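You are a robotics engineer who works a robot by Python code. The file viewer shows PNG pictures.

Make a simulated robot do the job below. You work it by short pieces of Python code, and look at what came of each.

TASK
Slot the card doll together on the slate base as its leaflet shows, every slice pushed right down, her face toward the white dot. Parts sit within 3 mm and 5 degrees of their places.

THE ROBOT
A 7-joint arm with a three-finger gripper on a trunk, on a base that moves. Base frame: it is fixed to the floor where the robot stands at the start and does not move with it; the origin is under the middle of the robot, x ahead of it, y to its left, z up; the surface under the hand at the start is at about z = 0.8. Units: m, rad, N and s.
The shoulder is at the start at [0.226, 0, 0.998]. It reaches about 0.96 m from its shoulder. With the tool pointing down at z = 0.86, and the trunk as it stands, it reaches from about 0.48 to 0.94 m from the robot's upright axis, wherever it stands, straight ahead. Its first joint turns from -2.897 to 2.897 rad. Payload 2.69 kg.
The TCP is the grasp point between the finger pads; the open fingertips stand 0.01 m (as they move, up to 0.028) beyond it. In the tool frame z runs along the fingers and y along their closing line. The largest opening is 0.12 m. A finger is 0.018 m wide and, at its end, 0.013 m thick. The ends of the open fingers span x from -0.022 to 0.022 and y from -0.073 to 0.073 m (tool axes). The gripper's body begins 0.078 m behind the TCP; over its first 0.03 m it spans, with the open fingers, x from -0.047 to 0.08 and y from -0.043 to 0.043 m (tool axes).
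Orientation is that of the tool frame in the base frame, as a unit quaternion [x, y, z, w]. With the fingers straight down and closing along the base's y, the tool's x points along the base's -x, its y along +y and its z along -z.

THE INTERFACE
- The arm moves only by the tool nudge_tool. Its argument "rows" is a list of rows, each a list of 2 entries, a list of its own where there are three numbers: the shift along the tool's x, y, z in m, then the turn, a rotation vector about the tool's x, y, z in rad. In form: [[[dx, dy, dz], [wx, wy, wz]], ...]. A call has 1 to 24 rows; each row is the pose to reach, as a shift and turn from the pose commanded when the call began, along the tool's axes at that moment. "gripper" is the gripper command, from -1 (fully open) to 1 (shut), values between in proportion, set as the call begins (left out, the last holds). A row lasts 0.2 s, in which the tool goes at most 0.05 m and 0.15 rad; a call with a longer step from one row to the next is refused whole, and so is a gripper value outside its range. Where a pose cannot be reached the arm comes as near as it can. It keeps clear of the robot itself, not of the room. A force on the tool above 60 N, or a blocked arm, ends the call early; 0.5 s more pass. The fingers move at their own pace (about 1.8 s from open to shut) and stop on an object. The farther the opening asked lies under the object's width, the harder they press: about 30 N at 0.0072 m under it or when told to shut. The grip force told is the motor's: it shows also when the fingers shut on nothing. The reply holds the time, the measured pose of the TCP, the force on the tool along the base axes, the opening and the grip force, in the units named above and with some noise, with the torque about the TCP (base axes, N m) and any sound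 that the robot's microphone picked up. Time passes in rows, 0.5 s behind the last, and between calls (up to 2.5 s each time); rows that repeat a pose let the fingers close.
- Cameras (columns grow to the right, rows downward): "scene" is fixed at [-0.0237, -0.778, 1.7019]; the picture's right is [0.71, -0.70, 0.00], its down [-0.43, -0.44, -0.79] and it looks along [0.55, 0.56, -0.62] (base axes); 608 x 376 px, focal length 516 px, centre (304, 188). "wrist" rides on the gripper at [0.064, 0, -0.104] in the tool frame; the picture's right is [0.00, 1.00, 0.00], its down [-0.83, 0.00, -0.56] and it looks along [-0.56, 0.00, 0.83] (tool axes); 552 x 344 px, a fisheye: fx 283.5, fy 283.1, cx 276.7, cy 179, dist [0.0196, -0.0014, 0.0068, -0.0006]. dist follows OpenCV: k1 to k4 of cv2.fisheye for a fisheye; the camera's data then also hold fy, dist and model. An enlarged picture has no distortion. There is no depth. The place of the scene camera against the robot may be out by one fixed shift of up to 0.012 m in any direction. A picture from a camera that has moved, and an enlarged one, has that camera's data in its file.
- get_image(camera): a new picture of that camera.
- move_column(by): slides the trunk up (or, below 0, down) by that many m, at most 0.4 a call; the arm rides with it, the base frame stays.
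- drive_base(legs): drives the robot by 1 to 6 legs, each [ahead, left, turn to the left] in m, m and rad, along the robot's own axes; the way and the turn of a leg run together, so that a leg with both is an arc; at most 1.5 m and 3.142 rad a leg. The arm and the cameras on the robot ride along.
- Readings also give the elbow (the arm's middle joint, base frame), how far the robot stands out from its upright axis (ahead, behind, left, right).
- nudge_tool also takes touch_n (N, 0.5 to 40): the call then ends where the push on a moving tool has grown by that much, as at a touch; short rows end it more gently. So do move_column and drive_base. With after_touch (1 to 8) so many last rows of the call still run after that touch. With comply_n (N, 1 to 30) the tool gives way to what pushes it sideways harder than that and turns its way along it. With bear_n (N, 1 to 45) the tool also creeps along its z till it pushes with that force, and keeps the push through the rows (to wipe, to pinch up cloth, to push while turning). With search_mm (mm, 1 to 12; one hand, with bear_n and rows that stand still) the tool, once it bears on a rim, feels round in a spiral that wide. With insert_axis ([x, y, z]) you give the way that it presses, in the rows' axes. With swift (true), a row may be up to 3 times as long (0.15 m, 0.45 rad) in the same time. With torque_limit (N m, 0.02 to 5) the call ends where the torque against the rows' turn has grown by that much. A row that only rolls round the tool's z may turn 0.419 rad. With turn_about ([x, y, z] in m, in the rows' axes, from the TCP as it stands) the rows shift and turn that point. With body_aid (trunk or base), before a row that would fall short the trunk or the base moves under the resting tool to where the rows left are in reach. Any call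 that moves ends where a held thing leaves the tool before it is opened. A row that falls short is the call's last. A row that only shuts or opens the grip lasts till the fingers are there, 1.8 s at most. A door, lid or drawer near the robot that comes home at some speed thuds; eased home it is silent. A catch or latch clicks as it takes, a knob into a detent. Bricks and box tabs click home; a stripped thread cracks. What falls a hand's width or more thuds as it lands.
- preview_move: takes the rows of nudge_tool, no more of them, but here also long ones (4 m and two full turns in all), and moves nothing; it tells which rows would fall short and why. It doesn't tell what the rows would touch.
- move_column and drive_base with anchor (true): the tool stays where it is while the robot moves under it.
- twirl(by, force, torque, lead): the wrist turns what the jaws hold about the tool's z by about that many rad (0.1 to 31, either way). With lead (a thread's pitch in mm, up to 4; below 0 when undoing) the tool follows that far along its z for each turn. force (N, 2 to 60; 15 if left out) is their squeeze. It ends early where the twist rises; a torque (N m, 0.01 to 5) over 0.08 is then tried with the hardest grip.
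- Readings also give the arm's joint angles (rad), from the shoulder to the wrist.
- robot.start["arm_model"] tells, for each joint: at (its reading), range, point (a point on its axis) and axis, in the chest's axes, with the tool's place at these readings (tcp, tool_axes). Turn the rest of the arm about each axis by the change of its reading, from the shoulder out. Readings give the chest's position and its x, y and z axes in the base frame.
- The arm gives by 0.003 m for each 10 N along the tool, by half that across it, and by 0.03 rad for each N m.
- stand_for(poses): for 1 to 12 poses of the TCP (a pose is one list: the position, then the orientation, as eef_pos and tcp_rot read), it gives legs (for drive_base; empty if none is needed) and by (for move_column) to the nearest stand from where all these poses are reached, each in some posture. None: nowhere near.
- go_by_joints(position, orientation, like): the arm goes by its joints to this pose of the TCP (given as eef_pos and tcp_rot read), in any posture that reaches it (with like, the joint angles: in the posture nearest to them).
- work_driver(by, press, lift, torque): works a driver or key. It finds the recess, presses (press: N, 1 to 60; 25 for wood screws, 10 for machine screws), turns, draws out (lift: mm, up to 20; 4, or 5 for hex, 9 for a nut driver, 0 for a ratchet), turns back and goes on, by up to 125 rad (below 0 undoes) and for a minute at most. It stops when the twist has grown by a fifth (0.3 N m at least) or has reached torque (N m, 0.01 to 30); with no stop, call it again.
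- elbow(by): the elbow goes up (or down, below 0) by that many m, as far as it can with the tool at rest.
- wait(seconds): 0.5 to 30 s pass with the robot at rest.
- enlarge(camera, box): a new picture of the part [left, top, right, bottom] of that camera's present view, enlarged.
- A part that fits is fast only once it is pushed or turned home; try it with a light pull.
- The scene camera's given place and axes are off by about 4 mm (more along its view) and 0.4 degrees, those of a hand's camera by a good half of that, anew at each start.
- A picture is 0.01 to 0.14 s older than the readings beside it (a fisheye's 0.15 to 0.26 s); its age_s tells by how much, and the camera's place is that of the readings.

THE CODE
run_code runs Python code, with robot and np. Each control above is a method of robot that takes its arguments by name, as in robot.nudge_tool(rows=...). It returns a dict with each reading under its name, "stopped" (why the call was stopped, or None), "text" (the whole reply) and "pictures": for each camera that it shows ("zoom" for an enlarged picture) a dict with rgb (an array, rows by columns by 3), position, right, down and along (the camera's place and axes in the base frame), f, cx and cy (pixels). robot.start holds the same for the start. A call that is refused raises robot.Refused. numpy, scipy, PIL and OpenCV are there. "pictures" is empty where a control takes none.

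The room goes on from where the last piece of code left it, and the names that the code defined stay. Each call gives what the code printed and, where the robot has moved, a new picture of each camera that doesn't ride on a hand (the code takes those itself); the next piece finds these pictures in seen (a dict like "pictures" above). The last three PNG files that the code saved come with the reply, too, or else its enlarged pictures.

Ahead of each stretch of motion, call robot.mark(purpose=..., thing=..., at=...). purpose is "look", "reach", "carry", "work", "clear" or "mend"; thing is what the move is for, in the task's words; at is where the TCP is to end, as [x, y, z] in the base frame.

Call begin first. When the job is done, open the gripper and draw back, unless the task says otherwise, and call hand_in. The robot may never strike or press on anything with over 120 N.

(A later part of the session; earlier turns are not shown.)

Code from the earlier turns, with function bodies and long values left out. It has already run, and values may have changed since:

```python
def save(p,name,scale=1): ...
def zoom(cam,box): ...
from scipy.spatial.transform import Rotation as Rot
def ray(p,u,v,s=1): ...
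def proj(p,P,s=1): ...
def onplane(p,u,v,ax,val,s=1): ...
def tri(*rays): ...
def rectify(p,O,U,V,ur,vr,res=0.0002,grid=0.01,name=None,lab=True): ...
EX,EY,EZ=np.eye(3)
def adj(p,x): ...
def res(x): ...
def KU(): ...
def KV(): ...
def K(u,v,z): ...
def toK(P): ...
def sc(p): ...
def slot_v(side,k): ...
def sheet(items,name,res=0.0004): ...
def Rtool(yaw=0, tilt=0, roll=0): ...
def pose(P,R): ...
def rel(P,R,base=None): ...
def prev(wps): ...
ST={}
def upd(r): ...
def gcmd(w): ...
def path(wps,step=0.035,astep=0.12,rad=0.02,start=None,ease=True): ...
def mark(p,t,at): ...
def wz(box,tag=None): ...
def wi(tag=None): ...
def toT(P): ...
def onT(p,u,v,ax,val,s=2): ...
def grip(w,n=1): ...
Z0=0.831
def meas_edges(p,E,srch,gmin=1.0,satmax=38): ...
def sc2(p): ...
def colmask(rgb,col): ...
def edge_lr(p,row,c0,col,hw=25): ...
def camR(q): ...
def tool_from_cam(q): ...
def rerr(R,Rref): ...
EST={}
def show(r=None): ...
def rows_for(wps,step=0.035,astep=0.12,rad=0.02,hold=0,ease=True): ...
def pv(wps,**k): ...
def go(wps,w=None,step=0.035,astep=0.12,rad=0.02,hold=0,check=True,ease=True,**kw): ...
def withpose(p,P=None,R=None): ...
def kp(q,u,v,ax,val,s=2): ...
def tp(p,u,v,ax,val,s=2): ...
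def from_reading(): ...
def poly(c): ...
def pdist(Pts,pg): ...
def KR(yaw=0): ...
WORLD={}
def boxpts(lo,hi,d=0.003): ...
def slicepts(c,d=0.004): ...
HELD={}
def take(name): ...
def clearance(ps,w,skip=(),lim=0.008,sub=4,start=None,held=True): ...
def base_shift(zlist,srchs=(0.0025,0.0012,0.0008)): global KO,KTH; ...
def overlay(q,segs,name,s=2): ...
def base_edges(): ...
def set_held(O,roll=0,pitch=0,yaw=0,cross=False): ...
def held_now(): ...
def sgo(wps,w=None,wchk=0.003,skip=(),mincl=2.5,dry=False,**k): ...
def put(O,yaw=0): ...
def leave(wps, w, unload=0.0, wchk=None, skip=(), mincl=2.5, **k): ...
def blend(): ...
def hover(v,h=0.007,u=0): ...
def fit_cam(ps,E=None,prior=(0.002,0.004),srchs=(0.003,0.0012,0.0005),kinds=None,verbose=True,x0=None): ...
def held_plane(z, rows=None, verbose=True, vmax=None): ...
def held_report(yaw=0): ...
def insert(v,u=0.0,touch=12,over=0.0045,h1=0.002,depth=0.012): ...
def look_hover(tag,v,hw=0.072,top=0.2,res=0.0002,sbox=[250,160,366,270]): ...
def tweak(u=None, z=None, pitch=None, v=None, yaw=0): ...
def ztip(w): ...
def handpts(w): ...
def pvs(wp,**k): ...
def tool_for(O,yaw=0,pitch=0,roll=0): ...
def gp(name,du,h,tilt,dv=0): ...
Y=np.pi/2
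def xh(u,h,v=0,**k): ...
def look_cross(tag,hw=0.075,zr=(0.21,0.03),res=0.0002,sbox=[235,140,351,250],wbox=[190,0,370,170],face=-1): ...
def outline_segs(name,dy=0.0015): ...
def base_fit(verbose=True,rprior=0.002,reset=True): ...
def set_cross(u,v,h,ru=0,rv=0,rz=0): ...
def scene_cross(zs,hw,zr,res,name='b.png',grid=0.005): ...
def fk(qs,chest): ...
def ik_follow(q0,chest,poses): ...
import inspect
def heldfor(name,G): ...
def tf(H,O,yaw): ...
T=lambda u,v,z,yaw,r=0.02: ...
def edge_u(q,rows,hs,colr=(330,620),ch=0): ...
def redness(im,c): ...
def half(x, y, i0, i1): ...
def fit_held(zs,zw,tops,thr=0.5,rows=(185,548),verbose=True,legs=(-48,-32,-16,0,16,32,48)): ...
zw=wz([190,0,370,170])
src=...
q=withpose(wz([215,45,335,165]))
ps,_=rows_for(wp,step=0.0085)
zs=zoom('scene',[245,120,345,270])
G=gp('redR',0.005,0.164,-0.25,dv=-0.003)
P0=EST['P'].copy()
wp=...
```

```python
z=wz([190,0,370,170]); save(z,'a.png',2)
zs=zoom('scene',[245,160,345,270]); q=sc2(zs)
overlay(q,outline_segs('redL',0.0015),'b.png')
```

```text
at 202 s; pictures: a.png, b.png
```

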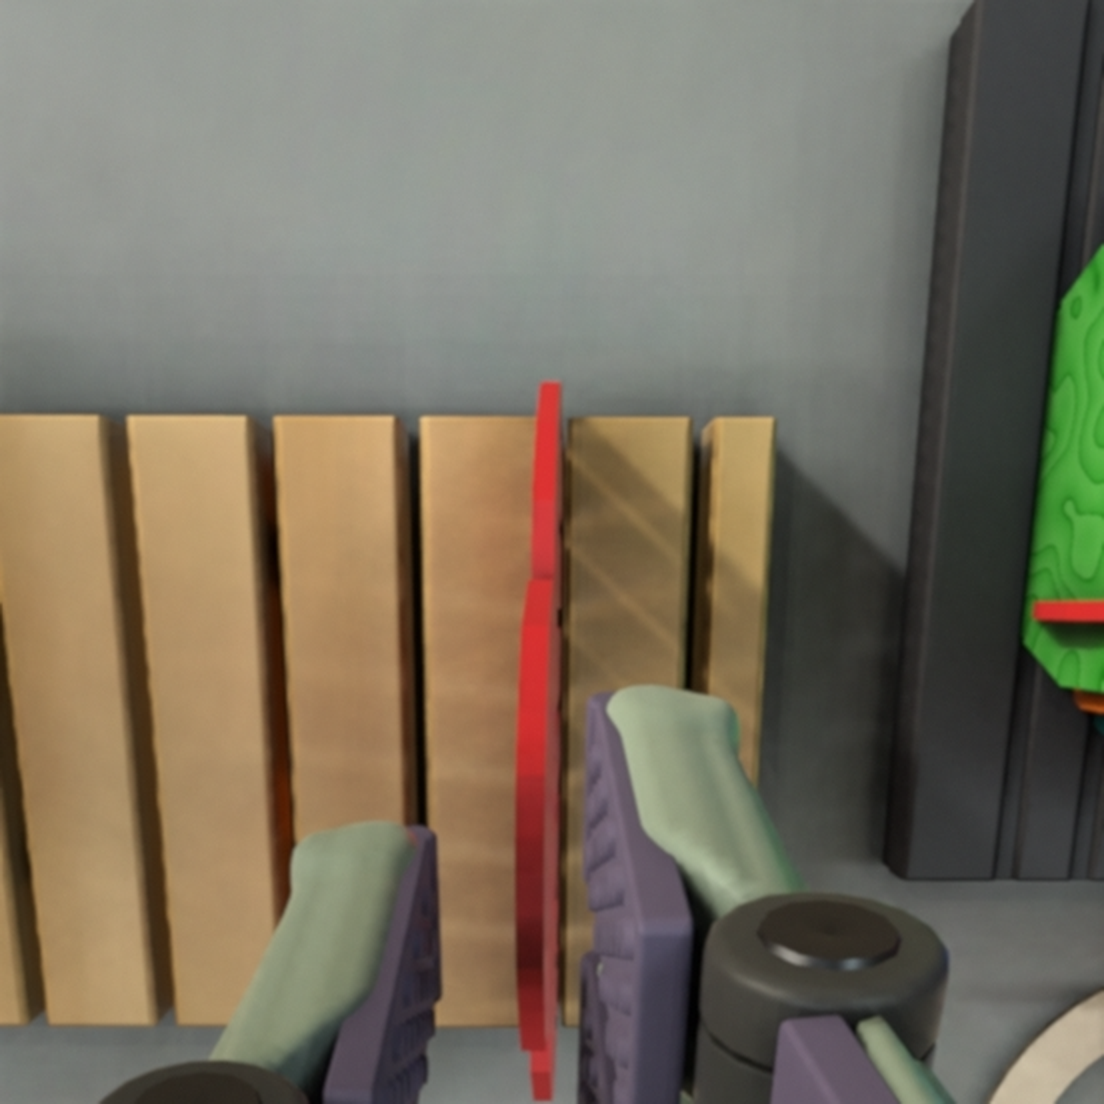

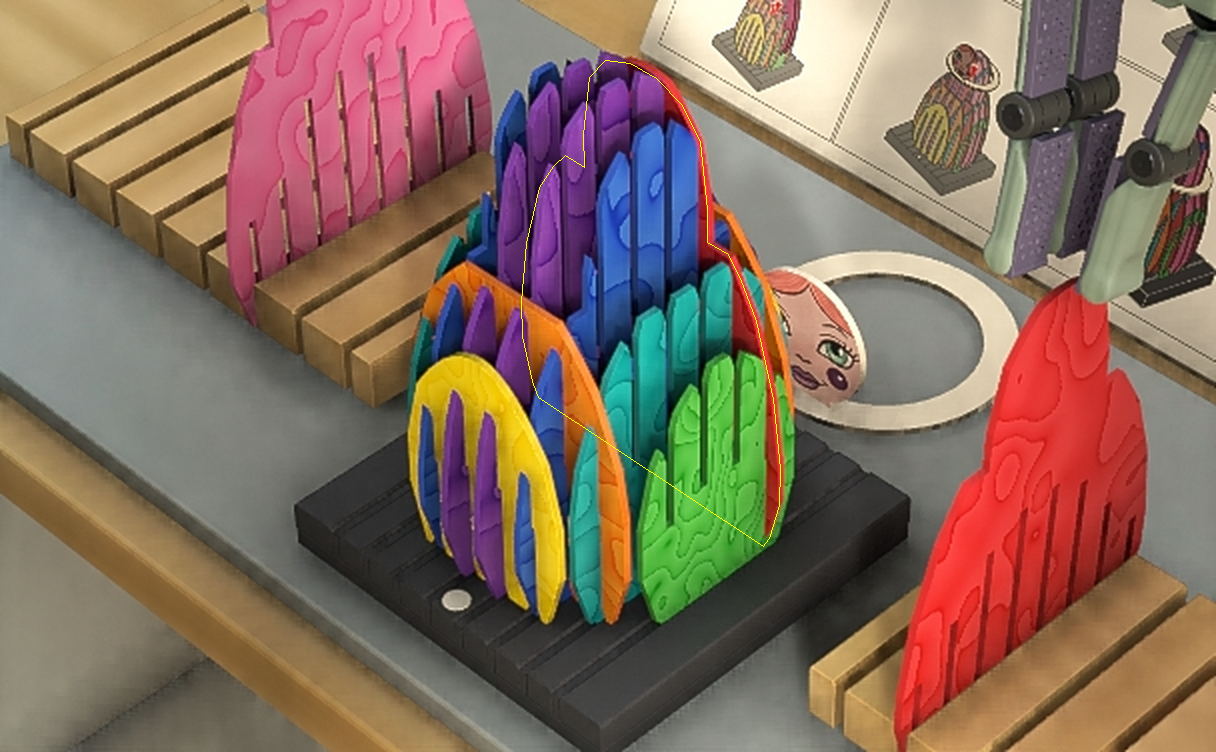

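```python
print('cmd',(toK(EST['P'])*1000).round(1))
blend(); print('blend',(toK(EST['P'])*1000).round(1),rerr(EST['R'],G[1]))
q=withpose(z)
print('rack front',kp(q,330,416,2,0.833),kp(q,630,417,2,0.833),'back',kp(q,230,1024,2,0.833),kp(q,470,1026,2,0.833))
print('slot edge +v',kp(q,570,417,2,0.833),kp(q,566,1026,2,0.833))
print('top',kp(q,529,860,2,0.989),'wide front',kp(q,551,383,2,0.811+0.071),'head front',kp(q,538,580,2,0.811+0.150), 'head back',kp(q,532,1049,2,0.811+0.162),'back',kp(q,542,1099,2,0.811+0.114))
print('base corner',kp(q,907,878,2,Z0))
```

```text
cmd [  61.1 -154.5 1021.6]
blend [  61.2 -156.  1021.9] [-3.7  0.4  0.6]
rack front [  -9.8 -192.2  833. ] [ -10.  -135.4  833. ] back [ 109.6 -218.7  833. ] [ 109.7 -166.6  833. ]
slot edge +v [  -9.9 -146.7  833. ] [ 109.6 -145.8  833. ]
top [  48.8 -154.   989. ] wide front [  -9.2 -151.   882. ] head front [  21.5 -153.1  961. ] head back [  73.6 -153.5  973. ] back [  95.8 -151.8  925. ]
base corner [ 77.4 -74.3 831. ]
at 202 s; pictures: none, as the robot has not moved
```

```python
WORLD['redR']=('red',K(0.0498,-0.1495,0.811),WORLD['redR'][2])
G=gp('redR',0.005,0.164,-0.25,dv=-0.0005)
r=go([G],step=0.012,touch_n=5)
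r=grip(0.0,n=1)
take('redR'); HELD['o'][1]=0
k=held_now()
wp=[T(k[0],k[1],0.875,0,0.008),T(0.045,-0.16,0.95,0.55,0.03),T(0.025,-0.15,1.02,1.1,0.03),T(-0.01,-0.07,1.035,1.5,0.03),T(-0.026,0.0,Z0+0.195,Y)]
ps,_=rows_for(wp,step=0.037,astep=0.135); print(len(ps)); print(clearance(ps,0.003,skip=(('held','rackR'),('held','mat')),lim=0.025))
print(pvs(wp,step=0.037,astep=0.135))
z=wz([190,0,370,170]); save(z,'a.png',2)
```

```text
t 202.9 K [  60.9 -152.2 1001.9] F [0.0, -0.7, -0.6] T [-0.04, 0.03, -0.04] w 0.0139 gf 0.0  []
   err [-0.2 -2.2  2.3] [-4.   0.7  1.4] rows 3 q [-0.274, 1.868, 1.386, 1.396, 1.059, 1.88, 1.883] elb [0.5651, 0.0579, 1.1384] ch [0.1268, 0.0003, 1.029]
t 203.8 K [  61.  -152.2 1002. ] F [1.2, -0.1, -0.9] T [0.01, 0.01, 0.03] w 0.0031 gf 27.3  ['mean force: [0.19, -0.01, -0.06]']
16
{('held', 'blueR'): (22.8, 12.9), ('held', 'purpleR'): (12.8, 16.0), ('held', 'purpleL'): (12.8, 16.0), ('held', 'blueL'): (22.9, 14.5)}
('ok', 16)
at 204 s; pictures: scene, a.png
```

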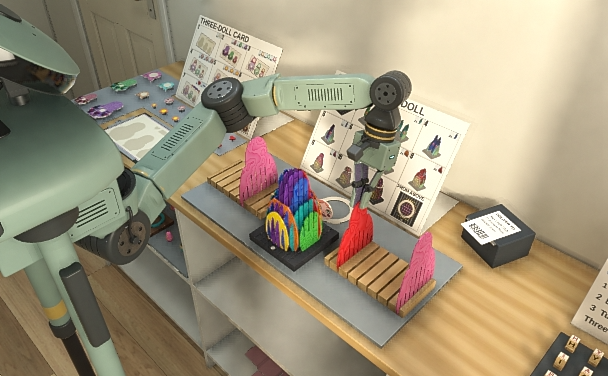

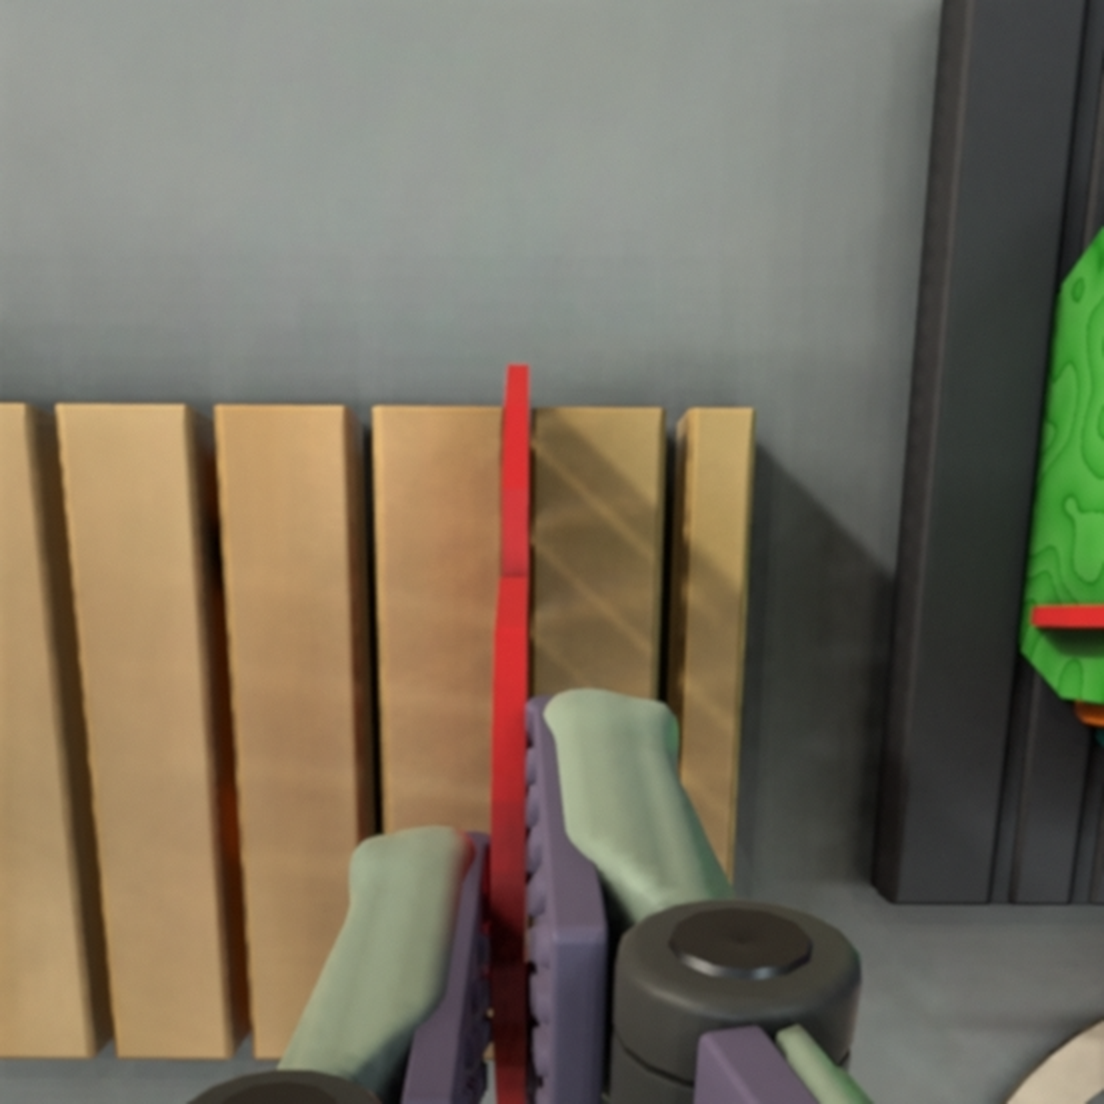

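```python
mark('carry','right red slice',tool_for(K(-0.024,0,Z0+0.026),Y)[0])
r=go(wp,step=0.035,astep=0.125,hold=3)
```

```text
t 208.2 K [ -27.5    9.1 1217.7] F [0.0, -0.8, 0.2] T [-0.01, 0.02, -0.01] w 0.0031 gf 27.3  ['mean force: [0.21, 0.08, -0.32]']
   err [-1.5 -2.2  3.1] [10.4  1.   3.7] rows 20 q [-0.887, 2.096, 0.845, 1.614, 0.785, 1.934, 0.36] elb [0.4379, 0.2133, 1.2302] ch [0.1259, -0.0, 1.0277]
at 208 s; pictures: scene
```

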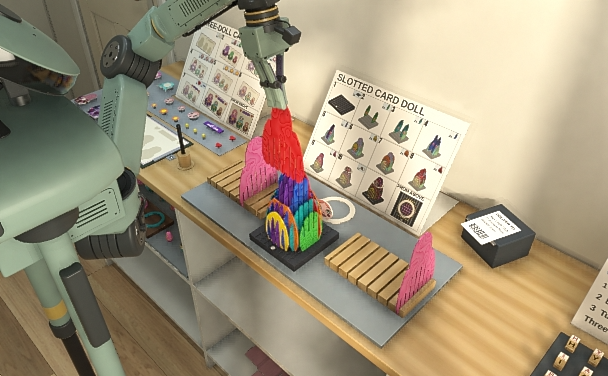

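```python
print('cmd',(toK(EST['P'])*1000).round(1)); Ecmd=dict(EST)
P,R=base_fit(); print('vis',(toK(P)*1000).round(1),rerr(R,Ecmd['R']))
EST['P'],EST['R']=P,R
held_report(Y)
zw=wz([190,0,370,170]); zs=zoom('scene',[252,108,320,192])
O,Rs=fit_held(zs,zw,{8:90,24:81,40:60,56:42})
rectify(sc2(zs),O+0.0015*Rs[:,1],Rs[:,0],Rs[:,2],(0.072,-0.072),(0.13,-0.03),res=0.00014,name='b.png',grid=0.008)
z=wz([215,45,335,165]); q=withpose(z); save(z,'a.png',2)
```

```text
cmd [ -26.    11.3 1214.6]
fit [-2.  -1.3  3.4 -0.5  0.2 -6.9] {'ch': (8, -0.03, 0.09), 'dot': (1, -0.59, 0.59), 'fb': (6, -0.0, 0.04), 'side': (21, 0.06, 0.09)}
vis [ -27.8    9.9 1218. ] [ 7.9 -0.8 -4.4]
held bottom [ -27.65    0.14 1029.34] rot(u,v,z) [ 7.9 -0.8 -4.4]
bottom [-29.11   2.45 196.8 ] rot [14.3  5.7  3. ] {'s': (27, 0.4), 'b': (7, 3.54), 'w': (28, 0.27)} sd [0.18 0.24 0.28 2.65 1.14 1.23]
bottom [-29.22   2.45 196.81] rot [14.8  6.5  5.2] {'s': (26, 0.39), 'b': (7, 4.21), 'w': (27, 0.28)} sd [0.15 0.2  0.25 2.19 0.95 0.98]
[[-28.3, -57.4, 273.7], [-28.3, -48.2, 303.0], [-28.3, -41.9, 313.2], [-28.1, -33.8, 318.3], [-28.0, -17.2, 369.9], [-28.1, -8.3, 373.7], [-28.2, 14.5, 371.4]]
at 208 s; pictures: b.png, a.png
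```

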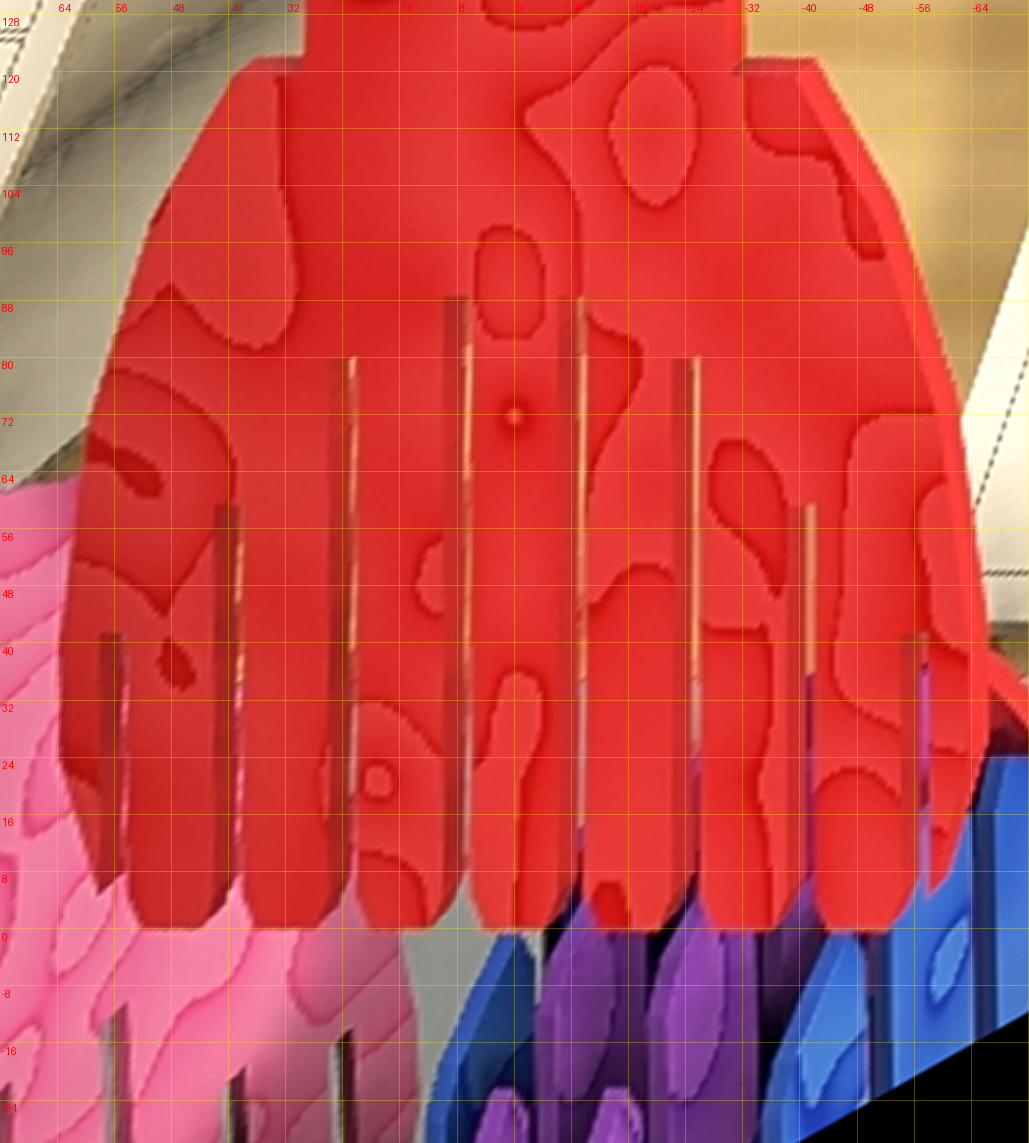

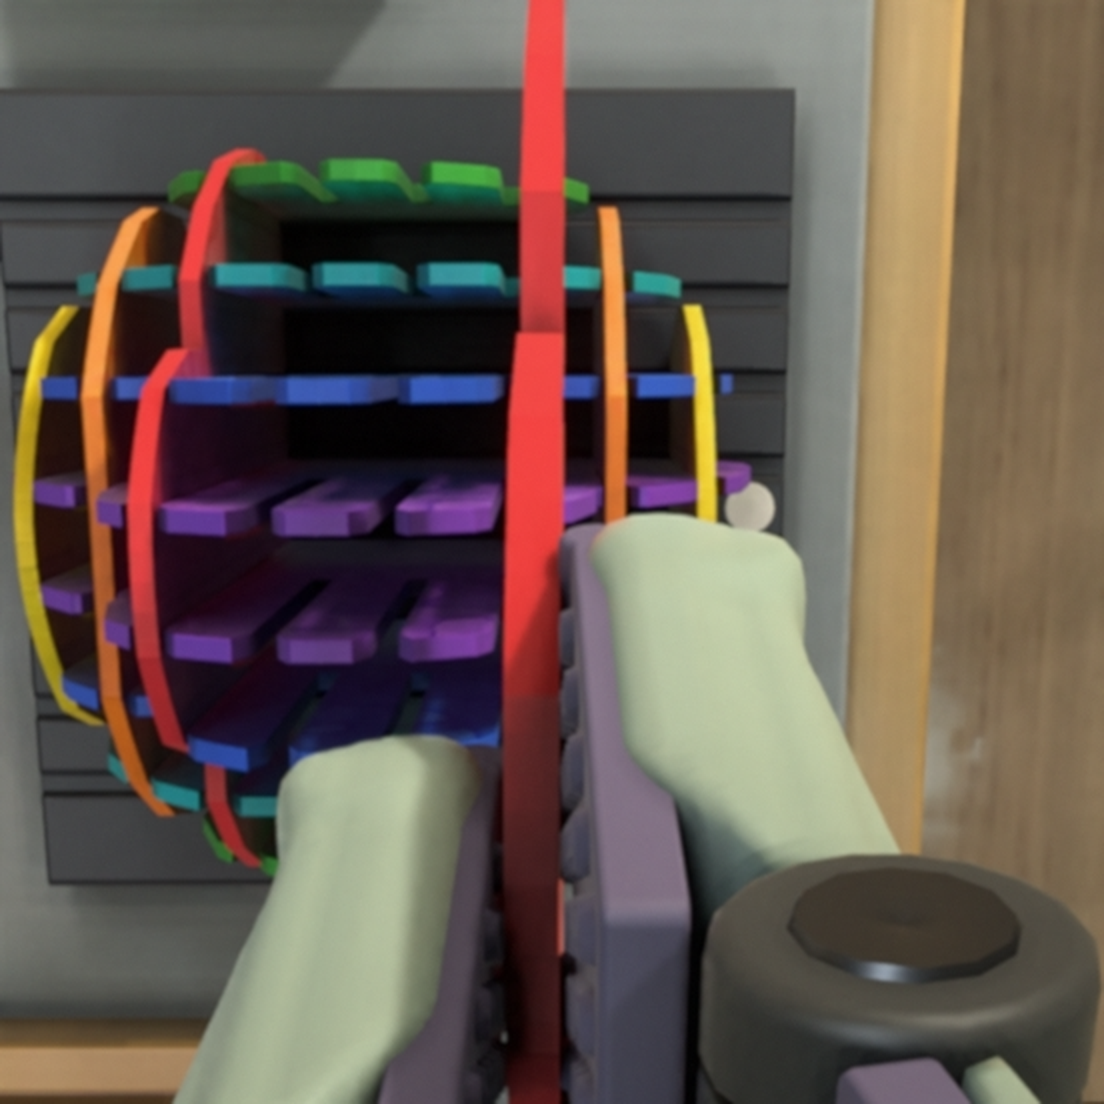

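```python
print('green',kp(q,360,166,2,Z0+0.101),'teal',kp(q,455,273,2,Z0+0.120),'blue',kp(q,430,391,2,Z0+0.176),kp(q,310,391,2,Z0+0.178),'purpleR',kp(q,430,522,2,Z0+0.186),kp(q,318,522,2,Z0+0.188),'purpleL',kp(q,435,648,2,Z0+0.186),kp(q,322,652,2,Z0+0.188))
print('front orange',kp(q,616,400,2,Z0+0.1205),kp(q,616,510,2,Z0+0.1205),kp(q,609,209,2,Z0+0.06),'back red',kp(q,140,570,2,Z0+0.178),kp(q,145,460,2,Z0+0.172),kp(q,150,660,2,Z0+0.172))
print('tooth4 outer',kp(q,501,490,2,Z0+0.16))
```

```text
green [  1.9 -56.7 932. ] teal [-13.5 -40.6 951. ] blue [ -12.4  -24.3 1007. ] [   3.2  -24.3 1009. ] purpleR [ -12.6   -8.4 1017. ] [   1.7   -8.5 1019. ] purpleL [ -13.     7.6 1017. ] [   1.7    7.9 1019. ]
front orange [-37.9 -22.5 951.5] [-38.1  -6.3 951.5] [-37.8 -53.  891. ] back red [  26.6   -1.7 1009. ] [  26.2  -15.4 1003. ] [  27.    10.8 1003. ]
tooth4 outer [-21.2 -11.1 991. ]
at 208 s; pictures: none, as the robot has not moved
```

```python
zz=wz([195,45,335,165]); qq=withpose(zz)
E=base_edges()
overlay(qq,E+outline_segs('orangeR',0)+outline_segs('redL',0)+outline_segs('yellowR',0)+outline_segs('yellowL',0),'a.png')
z2=zoom('scene',[245,160,345,270]); q2=sc2(z2)
overlay(q2,outline_segs('orangeR',0.0015)+outline_segs('yellowR',0.0015)+outline_segs('greenR',-0.0015)+outline_segs('blueR',-0.0015),'b.png')
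print(base_shift([q2]))
```

```text
base shift [-0.14  0.07  2.33] {'dot': (12, 0.24), 'side': (6, 0.05), 'fb': (4, 0.04)}
[-0.0001  0.0001  0.0023]
at 208 s; pictures: a.png, b.png
```

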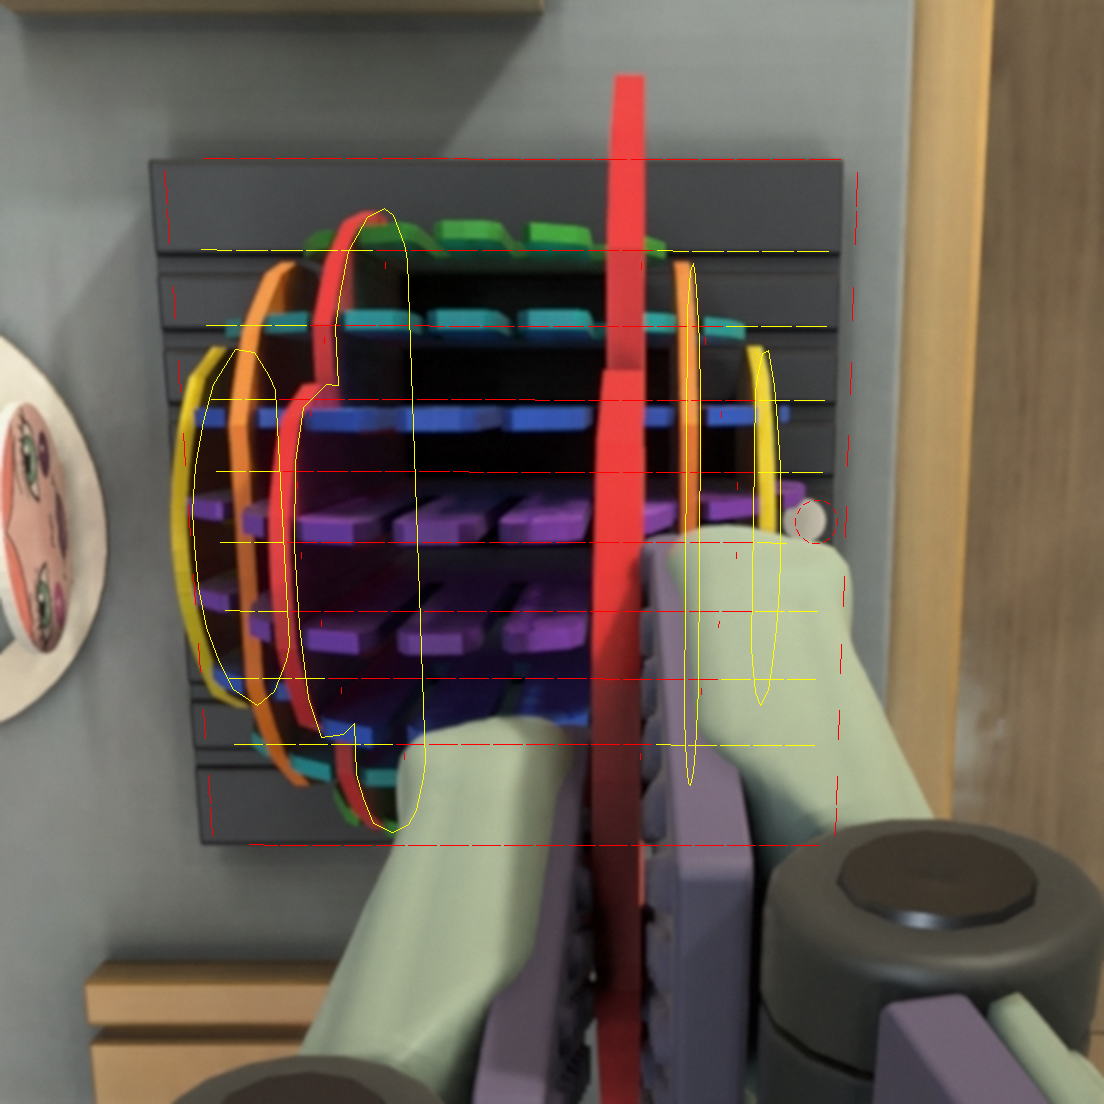

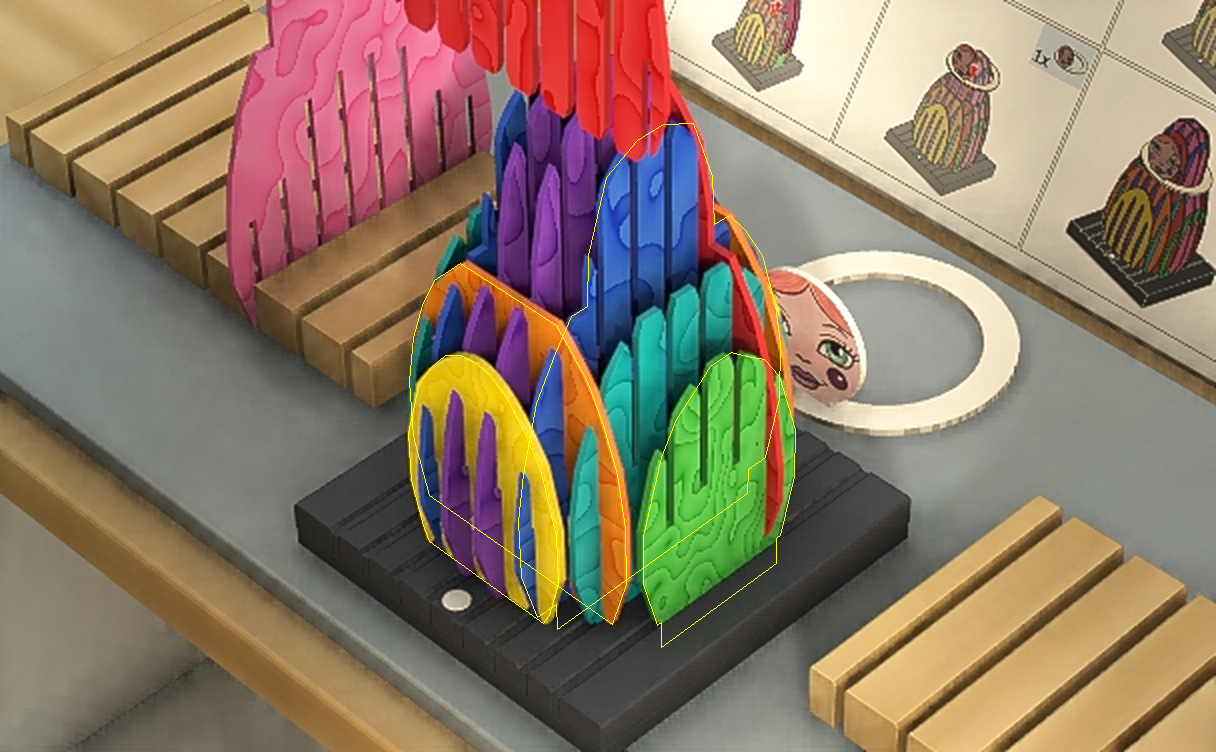

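```python
Esave=dict(EST)
EST['R']=Rot.from_rotvec(0.005*KV()).as_matrix()@EST['R']
for i in range(2):
    P,R=base_fit(reset=False,rprior=0.004); print('vis',(toK(P)*1000).round(1),rerr(R,Ecmd['R'])); EST['P'],EST['R']=P,R
qq=withpose(zz)
overlay(qq,E+outline_segs('orangeR',0)+outline_segs('redL',0)+outline_segs('yellowR',0)+outline_segs('yellowL',0),'a.png')
```

```text
fit [ 0.1 -0.6 -1.   1.2  2.5 -1.7] {'ch': (11, 0.04, 0.04), 'dot': (6, 0.11, 0.17), 'fb': (13, -0.05, 0.05), 'side': (20, 0.06, 0.17)}
vis [ -27.9    9.5 1217. ] [ 9.1  6.7 -6.1]
fit [ 0.2 -0.3  0.6  0.5  0.6 -0.4] {'ch': (10, -0.0, 0.03), 'dot': (6, 0.09, 0.22), 'fb': (14, -0.07, 0.07), 'side': (21, 0.08, 0.08)}
vis [ -27.8    9.2 1217.6] [ 9.6  7.3 -6.5]
at 208 s; pictures: a.png
```

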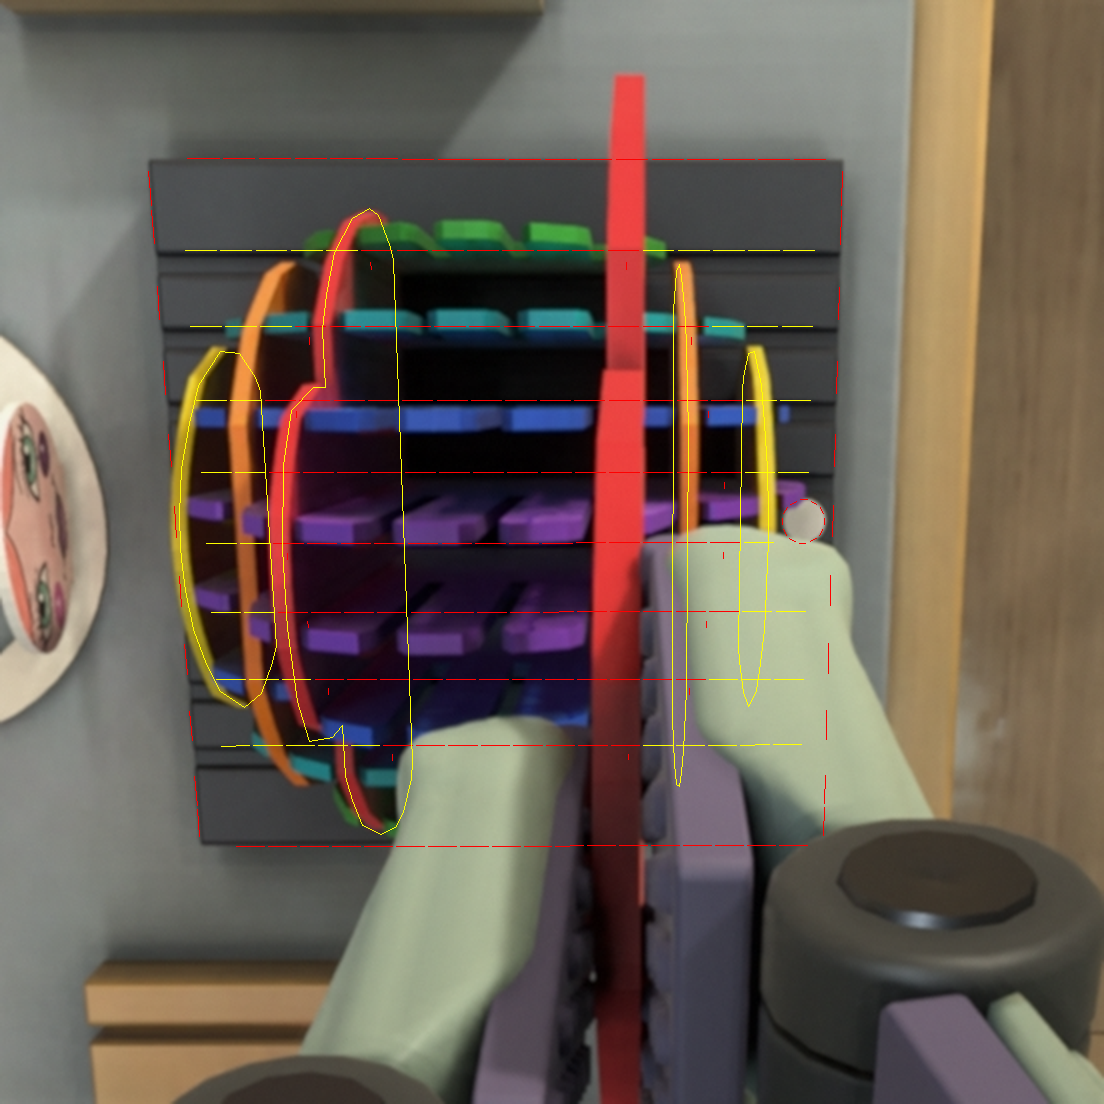

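```python
print(ST['r']['text'])
held_report(Y)
zw=wz([190,0,370,170]); zs=zoom('scene',[252,108,320,192])
O,Rs=fit_held(zs,zw,{8:90,24:81,40:60,56:42},legs=(-48,-32,-16,0,16))
q=withpose(z)
print('green',kp(q,360,166,2,Z0+0.101),'teal',kp(q,455,273,2,Z0+0.120),'blue',kp(q,430,391,2,Z0+0.176),kp(q,310,391,2,Z0+0.178),'purpleR',kp(q,430,522,2,Z0+0.186),kp(q,318,522,2,Z0+0.188),'purpleL',kp(q,435,648,2,Z0+0.186),kp(q,322,652,2,Z0+0.188))
print('front orange',kp(q,616,400,2,Z0+0.1205),kp(q,616,510,2,Z0+0.1205),kp(q,609,209,2,Z0+0.06),'back red',kp(q,140,570,2,Z0+0.178),kp(q,145,460,2,Z0+0.172),kp(q,150,660,2,Z0+0.172))
print('tooth4 outer',kp(q,501,490,2,Z0+0.16))
rectify(sc2(zs),O+0.0015*Rs[:,1],Rs[:,0],Rs[:,2],(0.072,-0.072),(0.13,-0.03),res=0.00014,name='b.png',grid=0.008);
```

```text
time_s: 208.2
eef_pos: [0.5803, -0.0915, 1.2177]
tcp_rot: [0.709, -0.695, 0.085, 0.084]
force: [0.0, -0.8, 0.2]
mean force: [0.21, 0.08, -0.32]
torque: [-0.01, 0.02, -0.01]
gripper_width: 0.0031
grip_force: 27.3
joint angles: [-0.887, 2.096, 0.845, 1.614, 0.785, 1.934, 0.36]
elbow: [0.4379, 0.2133, 1.2302]
joints allow a turn about the tool's z of: [2.618, -3.316]
trunk travel left (down, up): [-0.605, 0.008]
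robot x, y, heading: [-0.0006, 0.002, 0.001]
stands out: [0.627, 0.306, 0.306, 0.306]
chest position: [0.1259, -0.0, 1.0277]
chest axes: [[1.0, 0.0, 0.0001], [0.0, 1.0, 0.0001], [-0.0001, -0.0001, 1.0]]
held bottom [ -29.21   -0.22 1028.9 ] rot(u,v,z) [ 9.6  7.3 -6.5]
bottom [-30.99   0.52 197.7 ] rot [ 5.  15.7  3.3] {'s': (27, 0.31), 'b': (5, 3.37), 'w': (28, 0.24)} sd [0.16 0.21 0.2  2.33 1.02 1.06]
bottom [-30.97   0.54 197.69] rot [ 4.8 15.7  4. ] {'s': (24, 0.31), 'b': (5, 2.03), 'w': (27, 0.27)} sd [0.17 0.21 0.22 2.29 1.06 1.17]
[[-29.4, -56.6, 282.5], [-29.1, -48.4, 305.6], [-29.0, -42.3, 315.1], [-28.7, -34.3, 319.5], [-28.2, -18.0, 370.7], [-28.2, -9.2, 374.5], [-28.3, 13.4, 372.5]]
green [ -0.6 -56.9 932. ] teal [-15.8 -40.8 951. ] blue [ -14.2  -24.6 1007. ] [   1.3  -24.6 1009. ] purpleR [ -14.3   -8.8 1017. ] [  -0.    -8.9 1019. ] purpleL [ -14.6    7.1 1017. ] [   0.     7.4 1019. ]
front orange [-40.2 -22.7 951.5] [-40.3  -6.5 951.5] [-40.5 -53.1 891. ] back red [  24.8   -2.2 1009. ] [  24.2  -15.9 1003. ] [  25.1   10.2 1003. ]
tooth4 outer [-23.1 -11.5 991. ]
at 208 s; pictures: b.png
```

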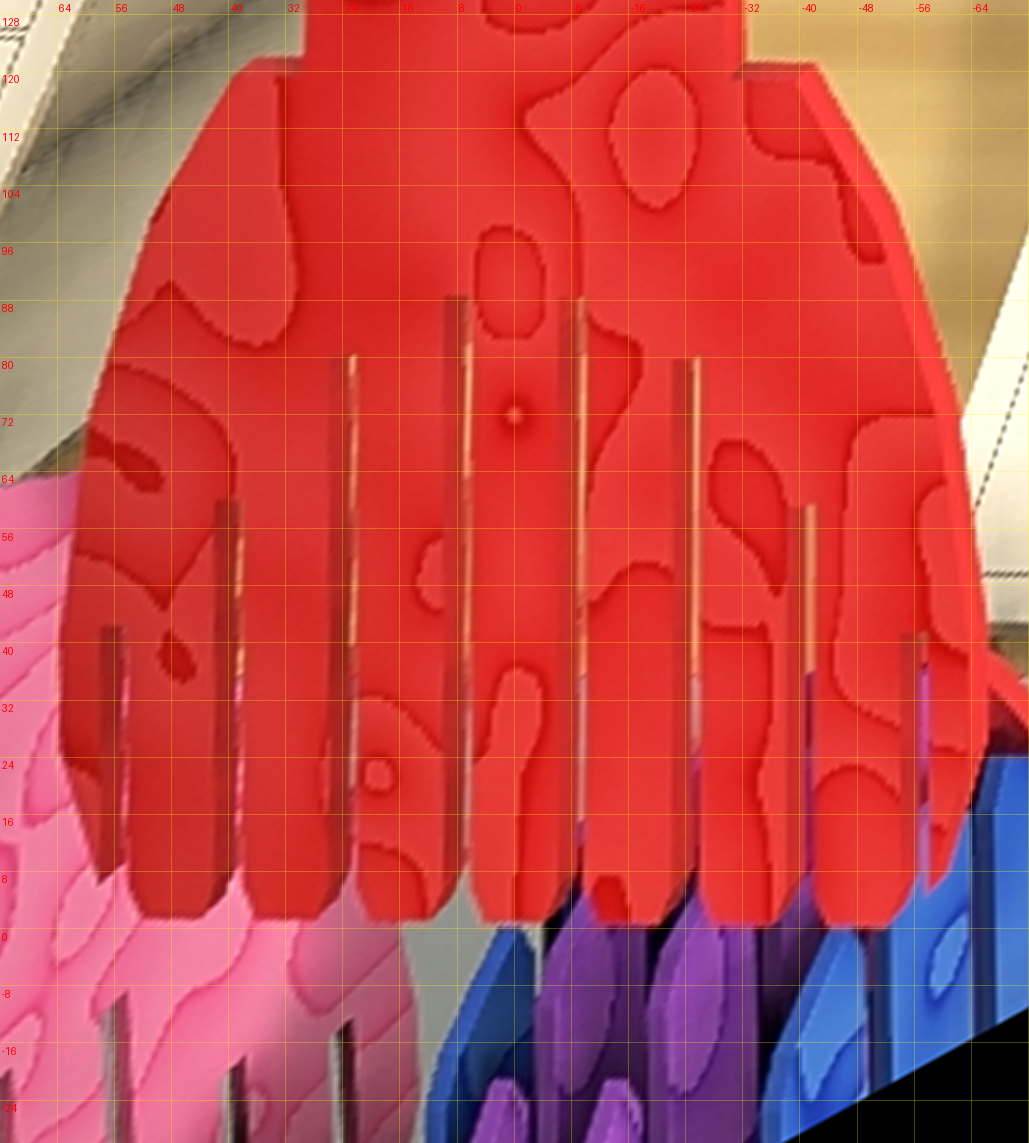

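```python
set_cross(-0.0307,0.0002,0.198,ru=0.011,rv=0.0135,rz=0.0025)
wp=[xh(-0.0246,0.188,-0.0003)+(0.002,),xh(-0.0243,0.170,-0.0003)+(0.002,),xh(-0.0241,0.027,-0.0003)]
ps,_=rows_for(wp,step=0.0085); print(len(ps),clearance(ps,0.003,held=False))
r=go(wp,step=0.0088,touch_n=3.5,hold=2)
held_report(Y)
save(wz([190,0,370,170]),'a.png',2)
zs=zoom('scene',[245,120,345,270]); save(zs,'b.png',2)
```

```text
22 {('finger', 'purpleL'): (2.4, 22.0), ('finger', 'purpleR'): (6.3, 22.0)}
t 215.7 K [ -20.7   10.  1046.8] F [-0.7, 0.2, 0.6] T [0.01, 0.11, 0.02] w 0.0031 gf 27.1  ['mean force: [-0.77, 0.11, -0.41]']
   err [ 3.  -0.8  0.3] [-8.2 -7.9  4.6] rows 23 q [-0.988, 1.817, 1.012, 2.051, 0.997, 1.67, 0.321] elb [0.4415, 0.2699, 1.1334] ch [0.1259, -0.0, 1.0277]
held bottom [-24.1  -0.3 858. ] rot(u,v,z) [ 0. -0.  0.]
at 216 s; pictures: scene, a.png, b.png
```

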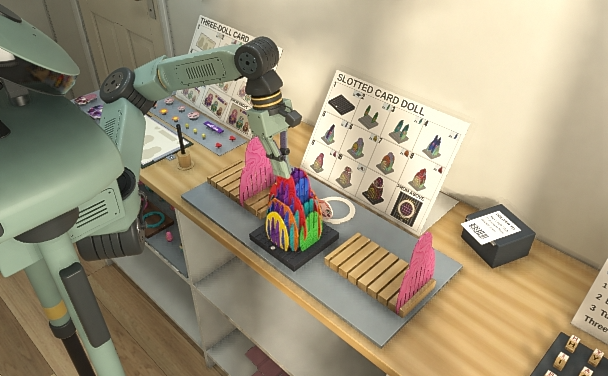

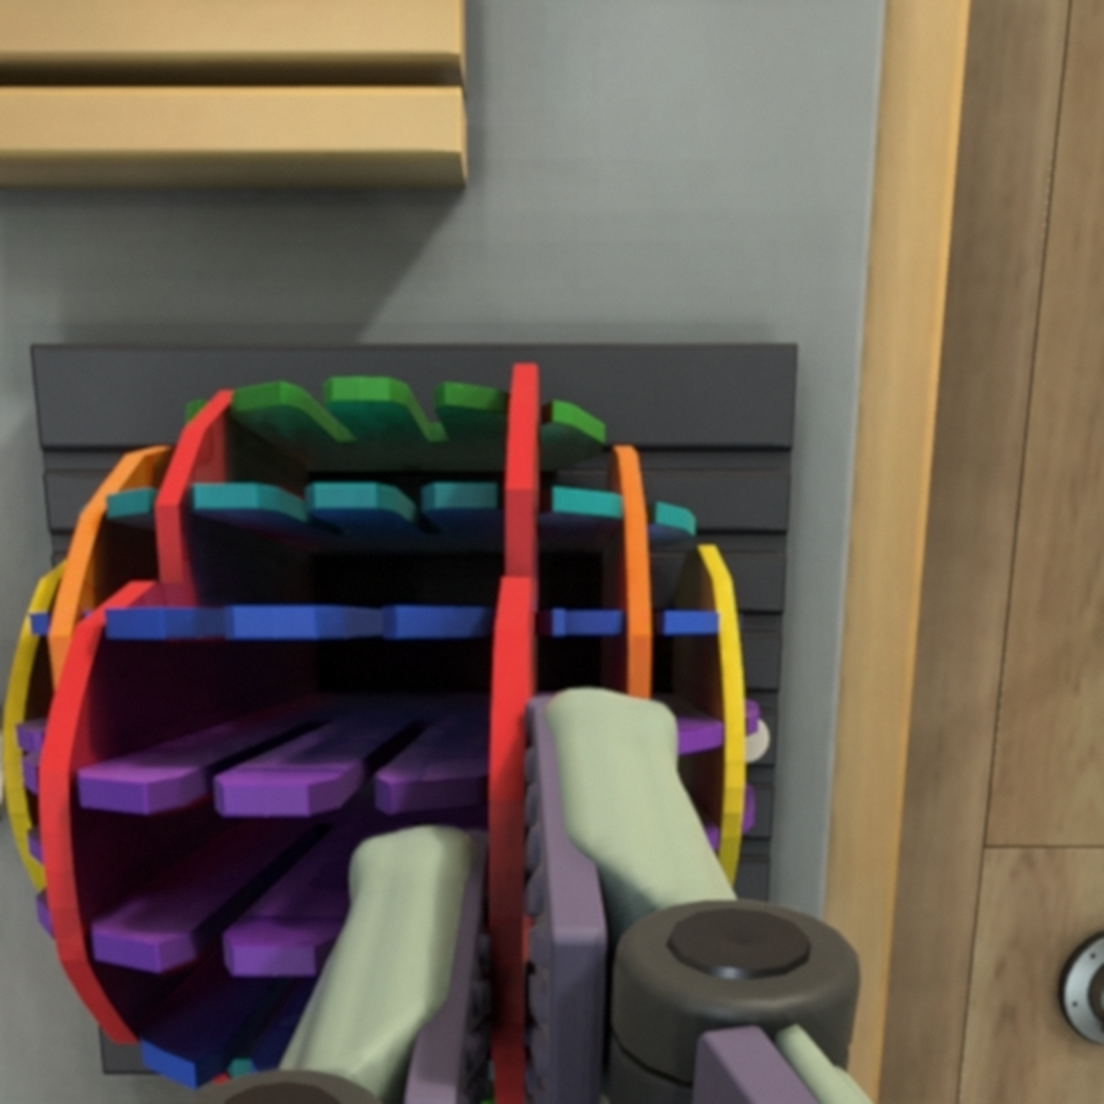

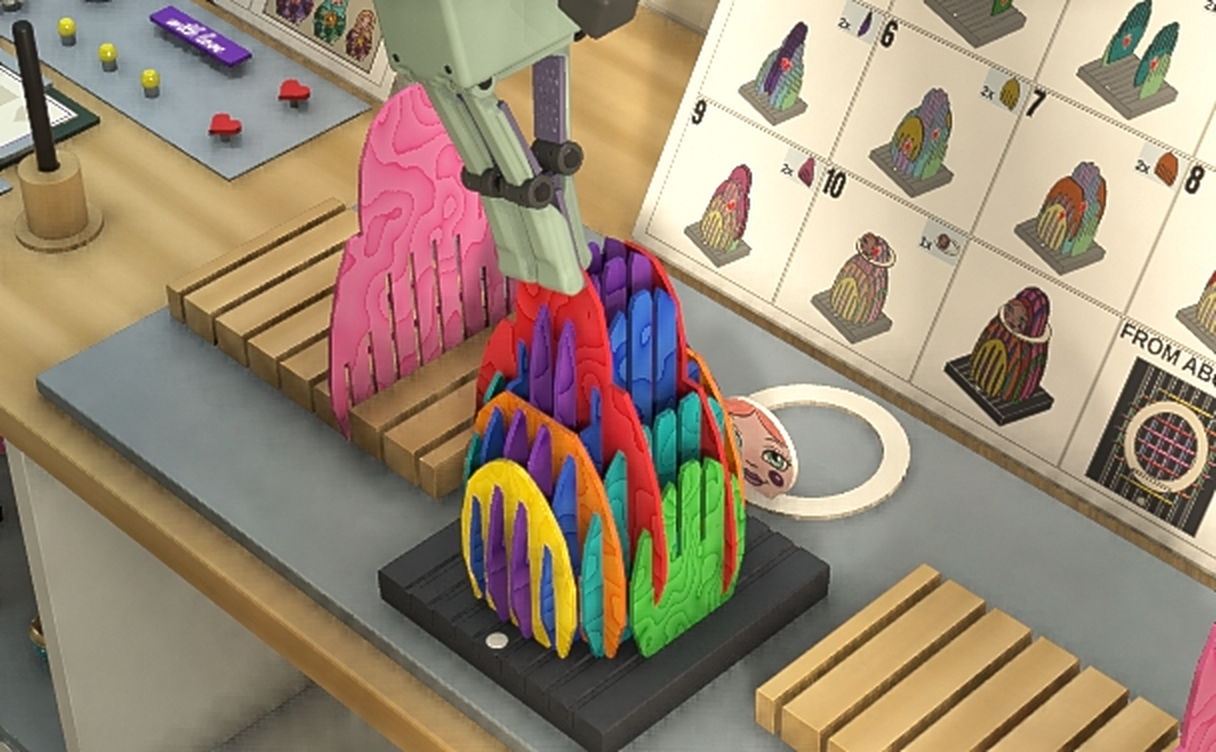

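```python
put(K(-0.024,0,Z0),Y)
EST['R']=Rot.from_rotvec(0.5*Rot.from_matrix(from_reading()[1]@EST['R'].T).as_rotvec()).as_matrix()@EST['R']; EST['P']=EST['P']+0.0015*KU()
G=gp('pinkL',0.005,0.174,-0.25,dv=0.004)
P0=EST['P'].copy()
wp=[(P0+0.024*EZ,EST['R'],0.012),(K(0.02,0.10,1.072),Rtool(0.7,-0.25),0.03),(K(0.058,0.178,1.056),Rtool(0.08,-0.25),0.015),(G[0]+0.022*EZ,G[1])]
mark('reach','left pink slice',G[0])
r=leave(wp,0.014,step=0.04,astep=0.135,hold=3,mincl=1.0)
```

```text
clear {('finger', 'purpleL'): (4.2, 0.2), ('finger', 'pinkL'): (6.3, 14.0)} rows 19
t 219.9 K [  60.   186.4 1030.3] F [-0.4, 0.5, 0.8] T [-0.02, 0.0, -0.01] w 0.0141 gf 0.1  ['mean force: [0.0, 0.13, 0.04]']
   err [-1.3 -0.  -1.3] [-7.4  0.8  5.9] q [-1.033, 1.922, 1.309, 1.583, 1.033, 2.002, 2.423] elb [0.4248, 0.2697, 1.16]
at 220 s; pictures: scene
```

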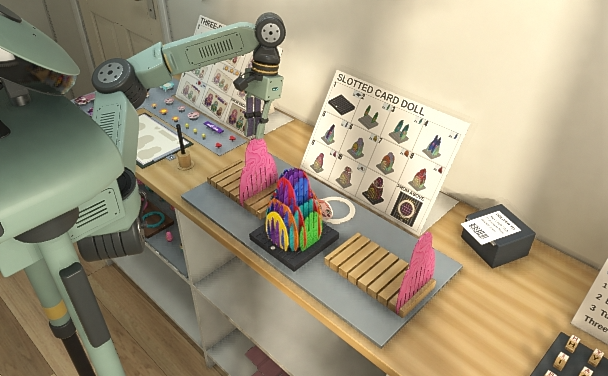

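```python
z=wz([190,0,370,170]); save(z,'a.png',2)
zs=zoom('scene',[245,160,345,270]); q=sc2(zs)
overlay(q,outline_segs('redR',0.0015),'b.png'); print(base_shift([q]))
```

```text
base shift [-0.13  0.03  2.08] {'dot': (12, 0.27), 'side': (6, 0.04), 'fb': (4, 0.05)}
[-0.0001  0.      0.0021]
at 220 s; pictures: a.png, b.png
```

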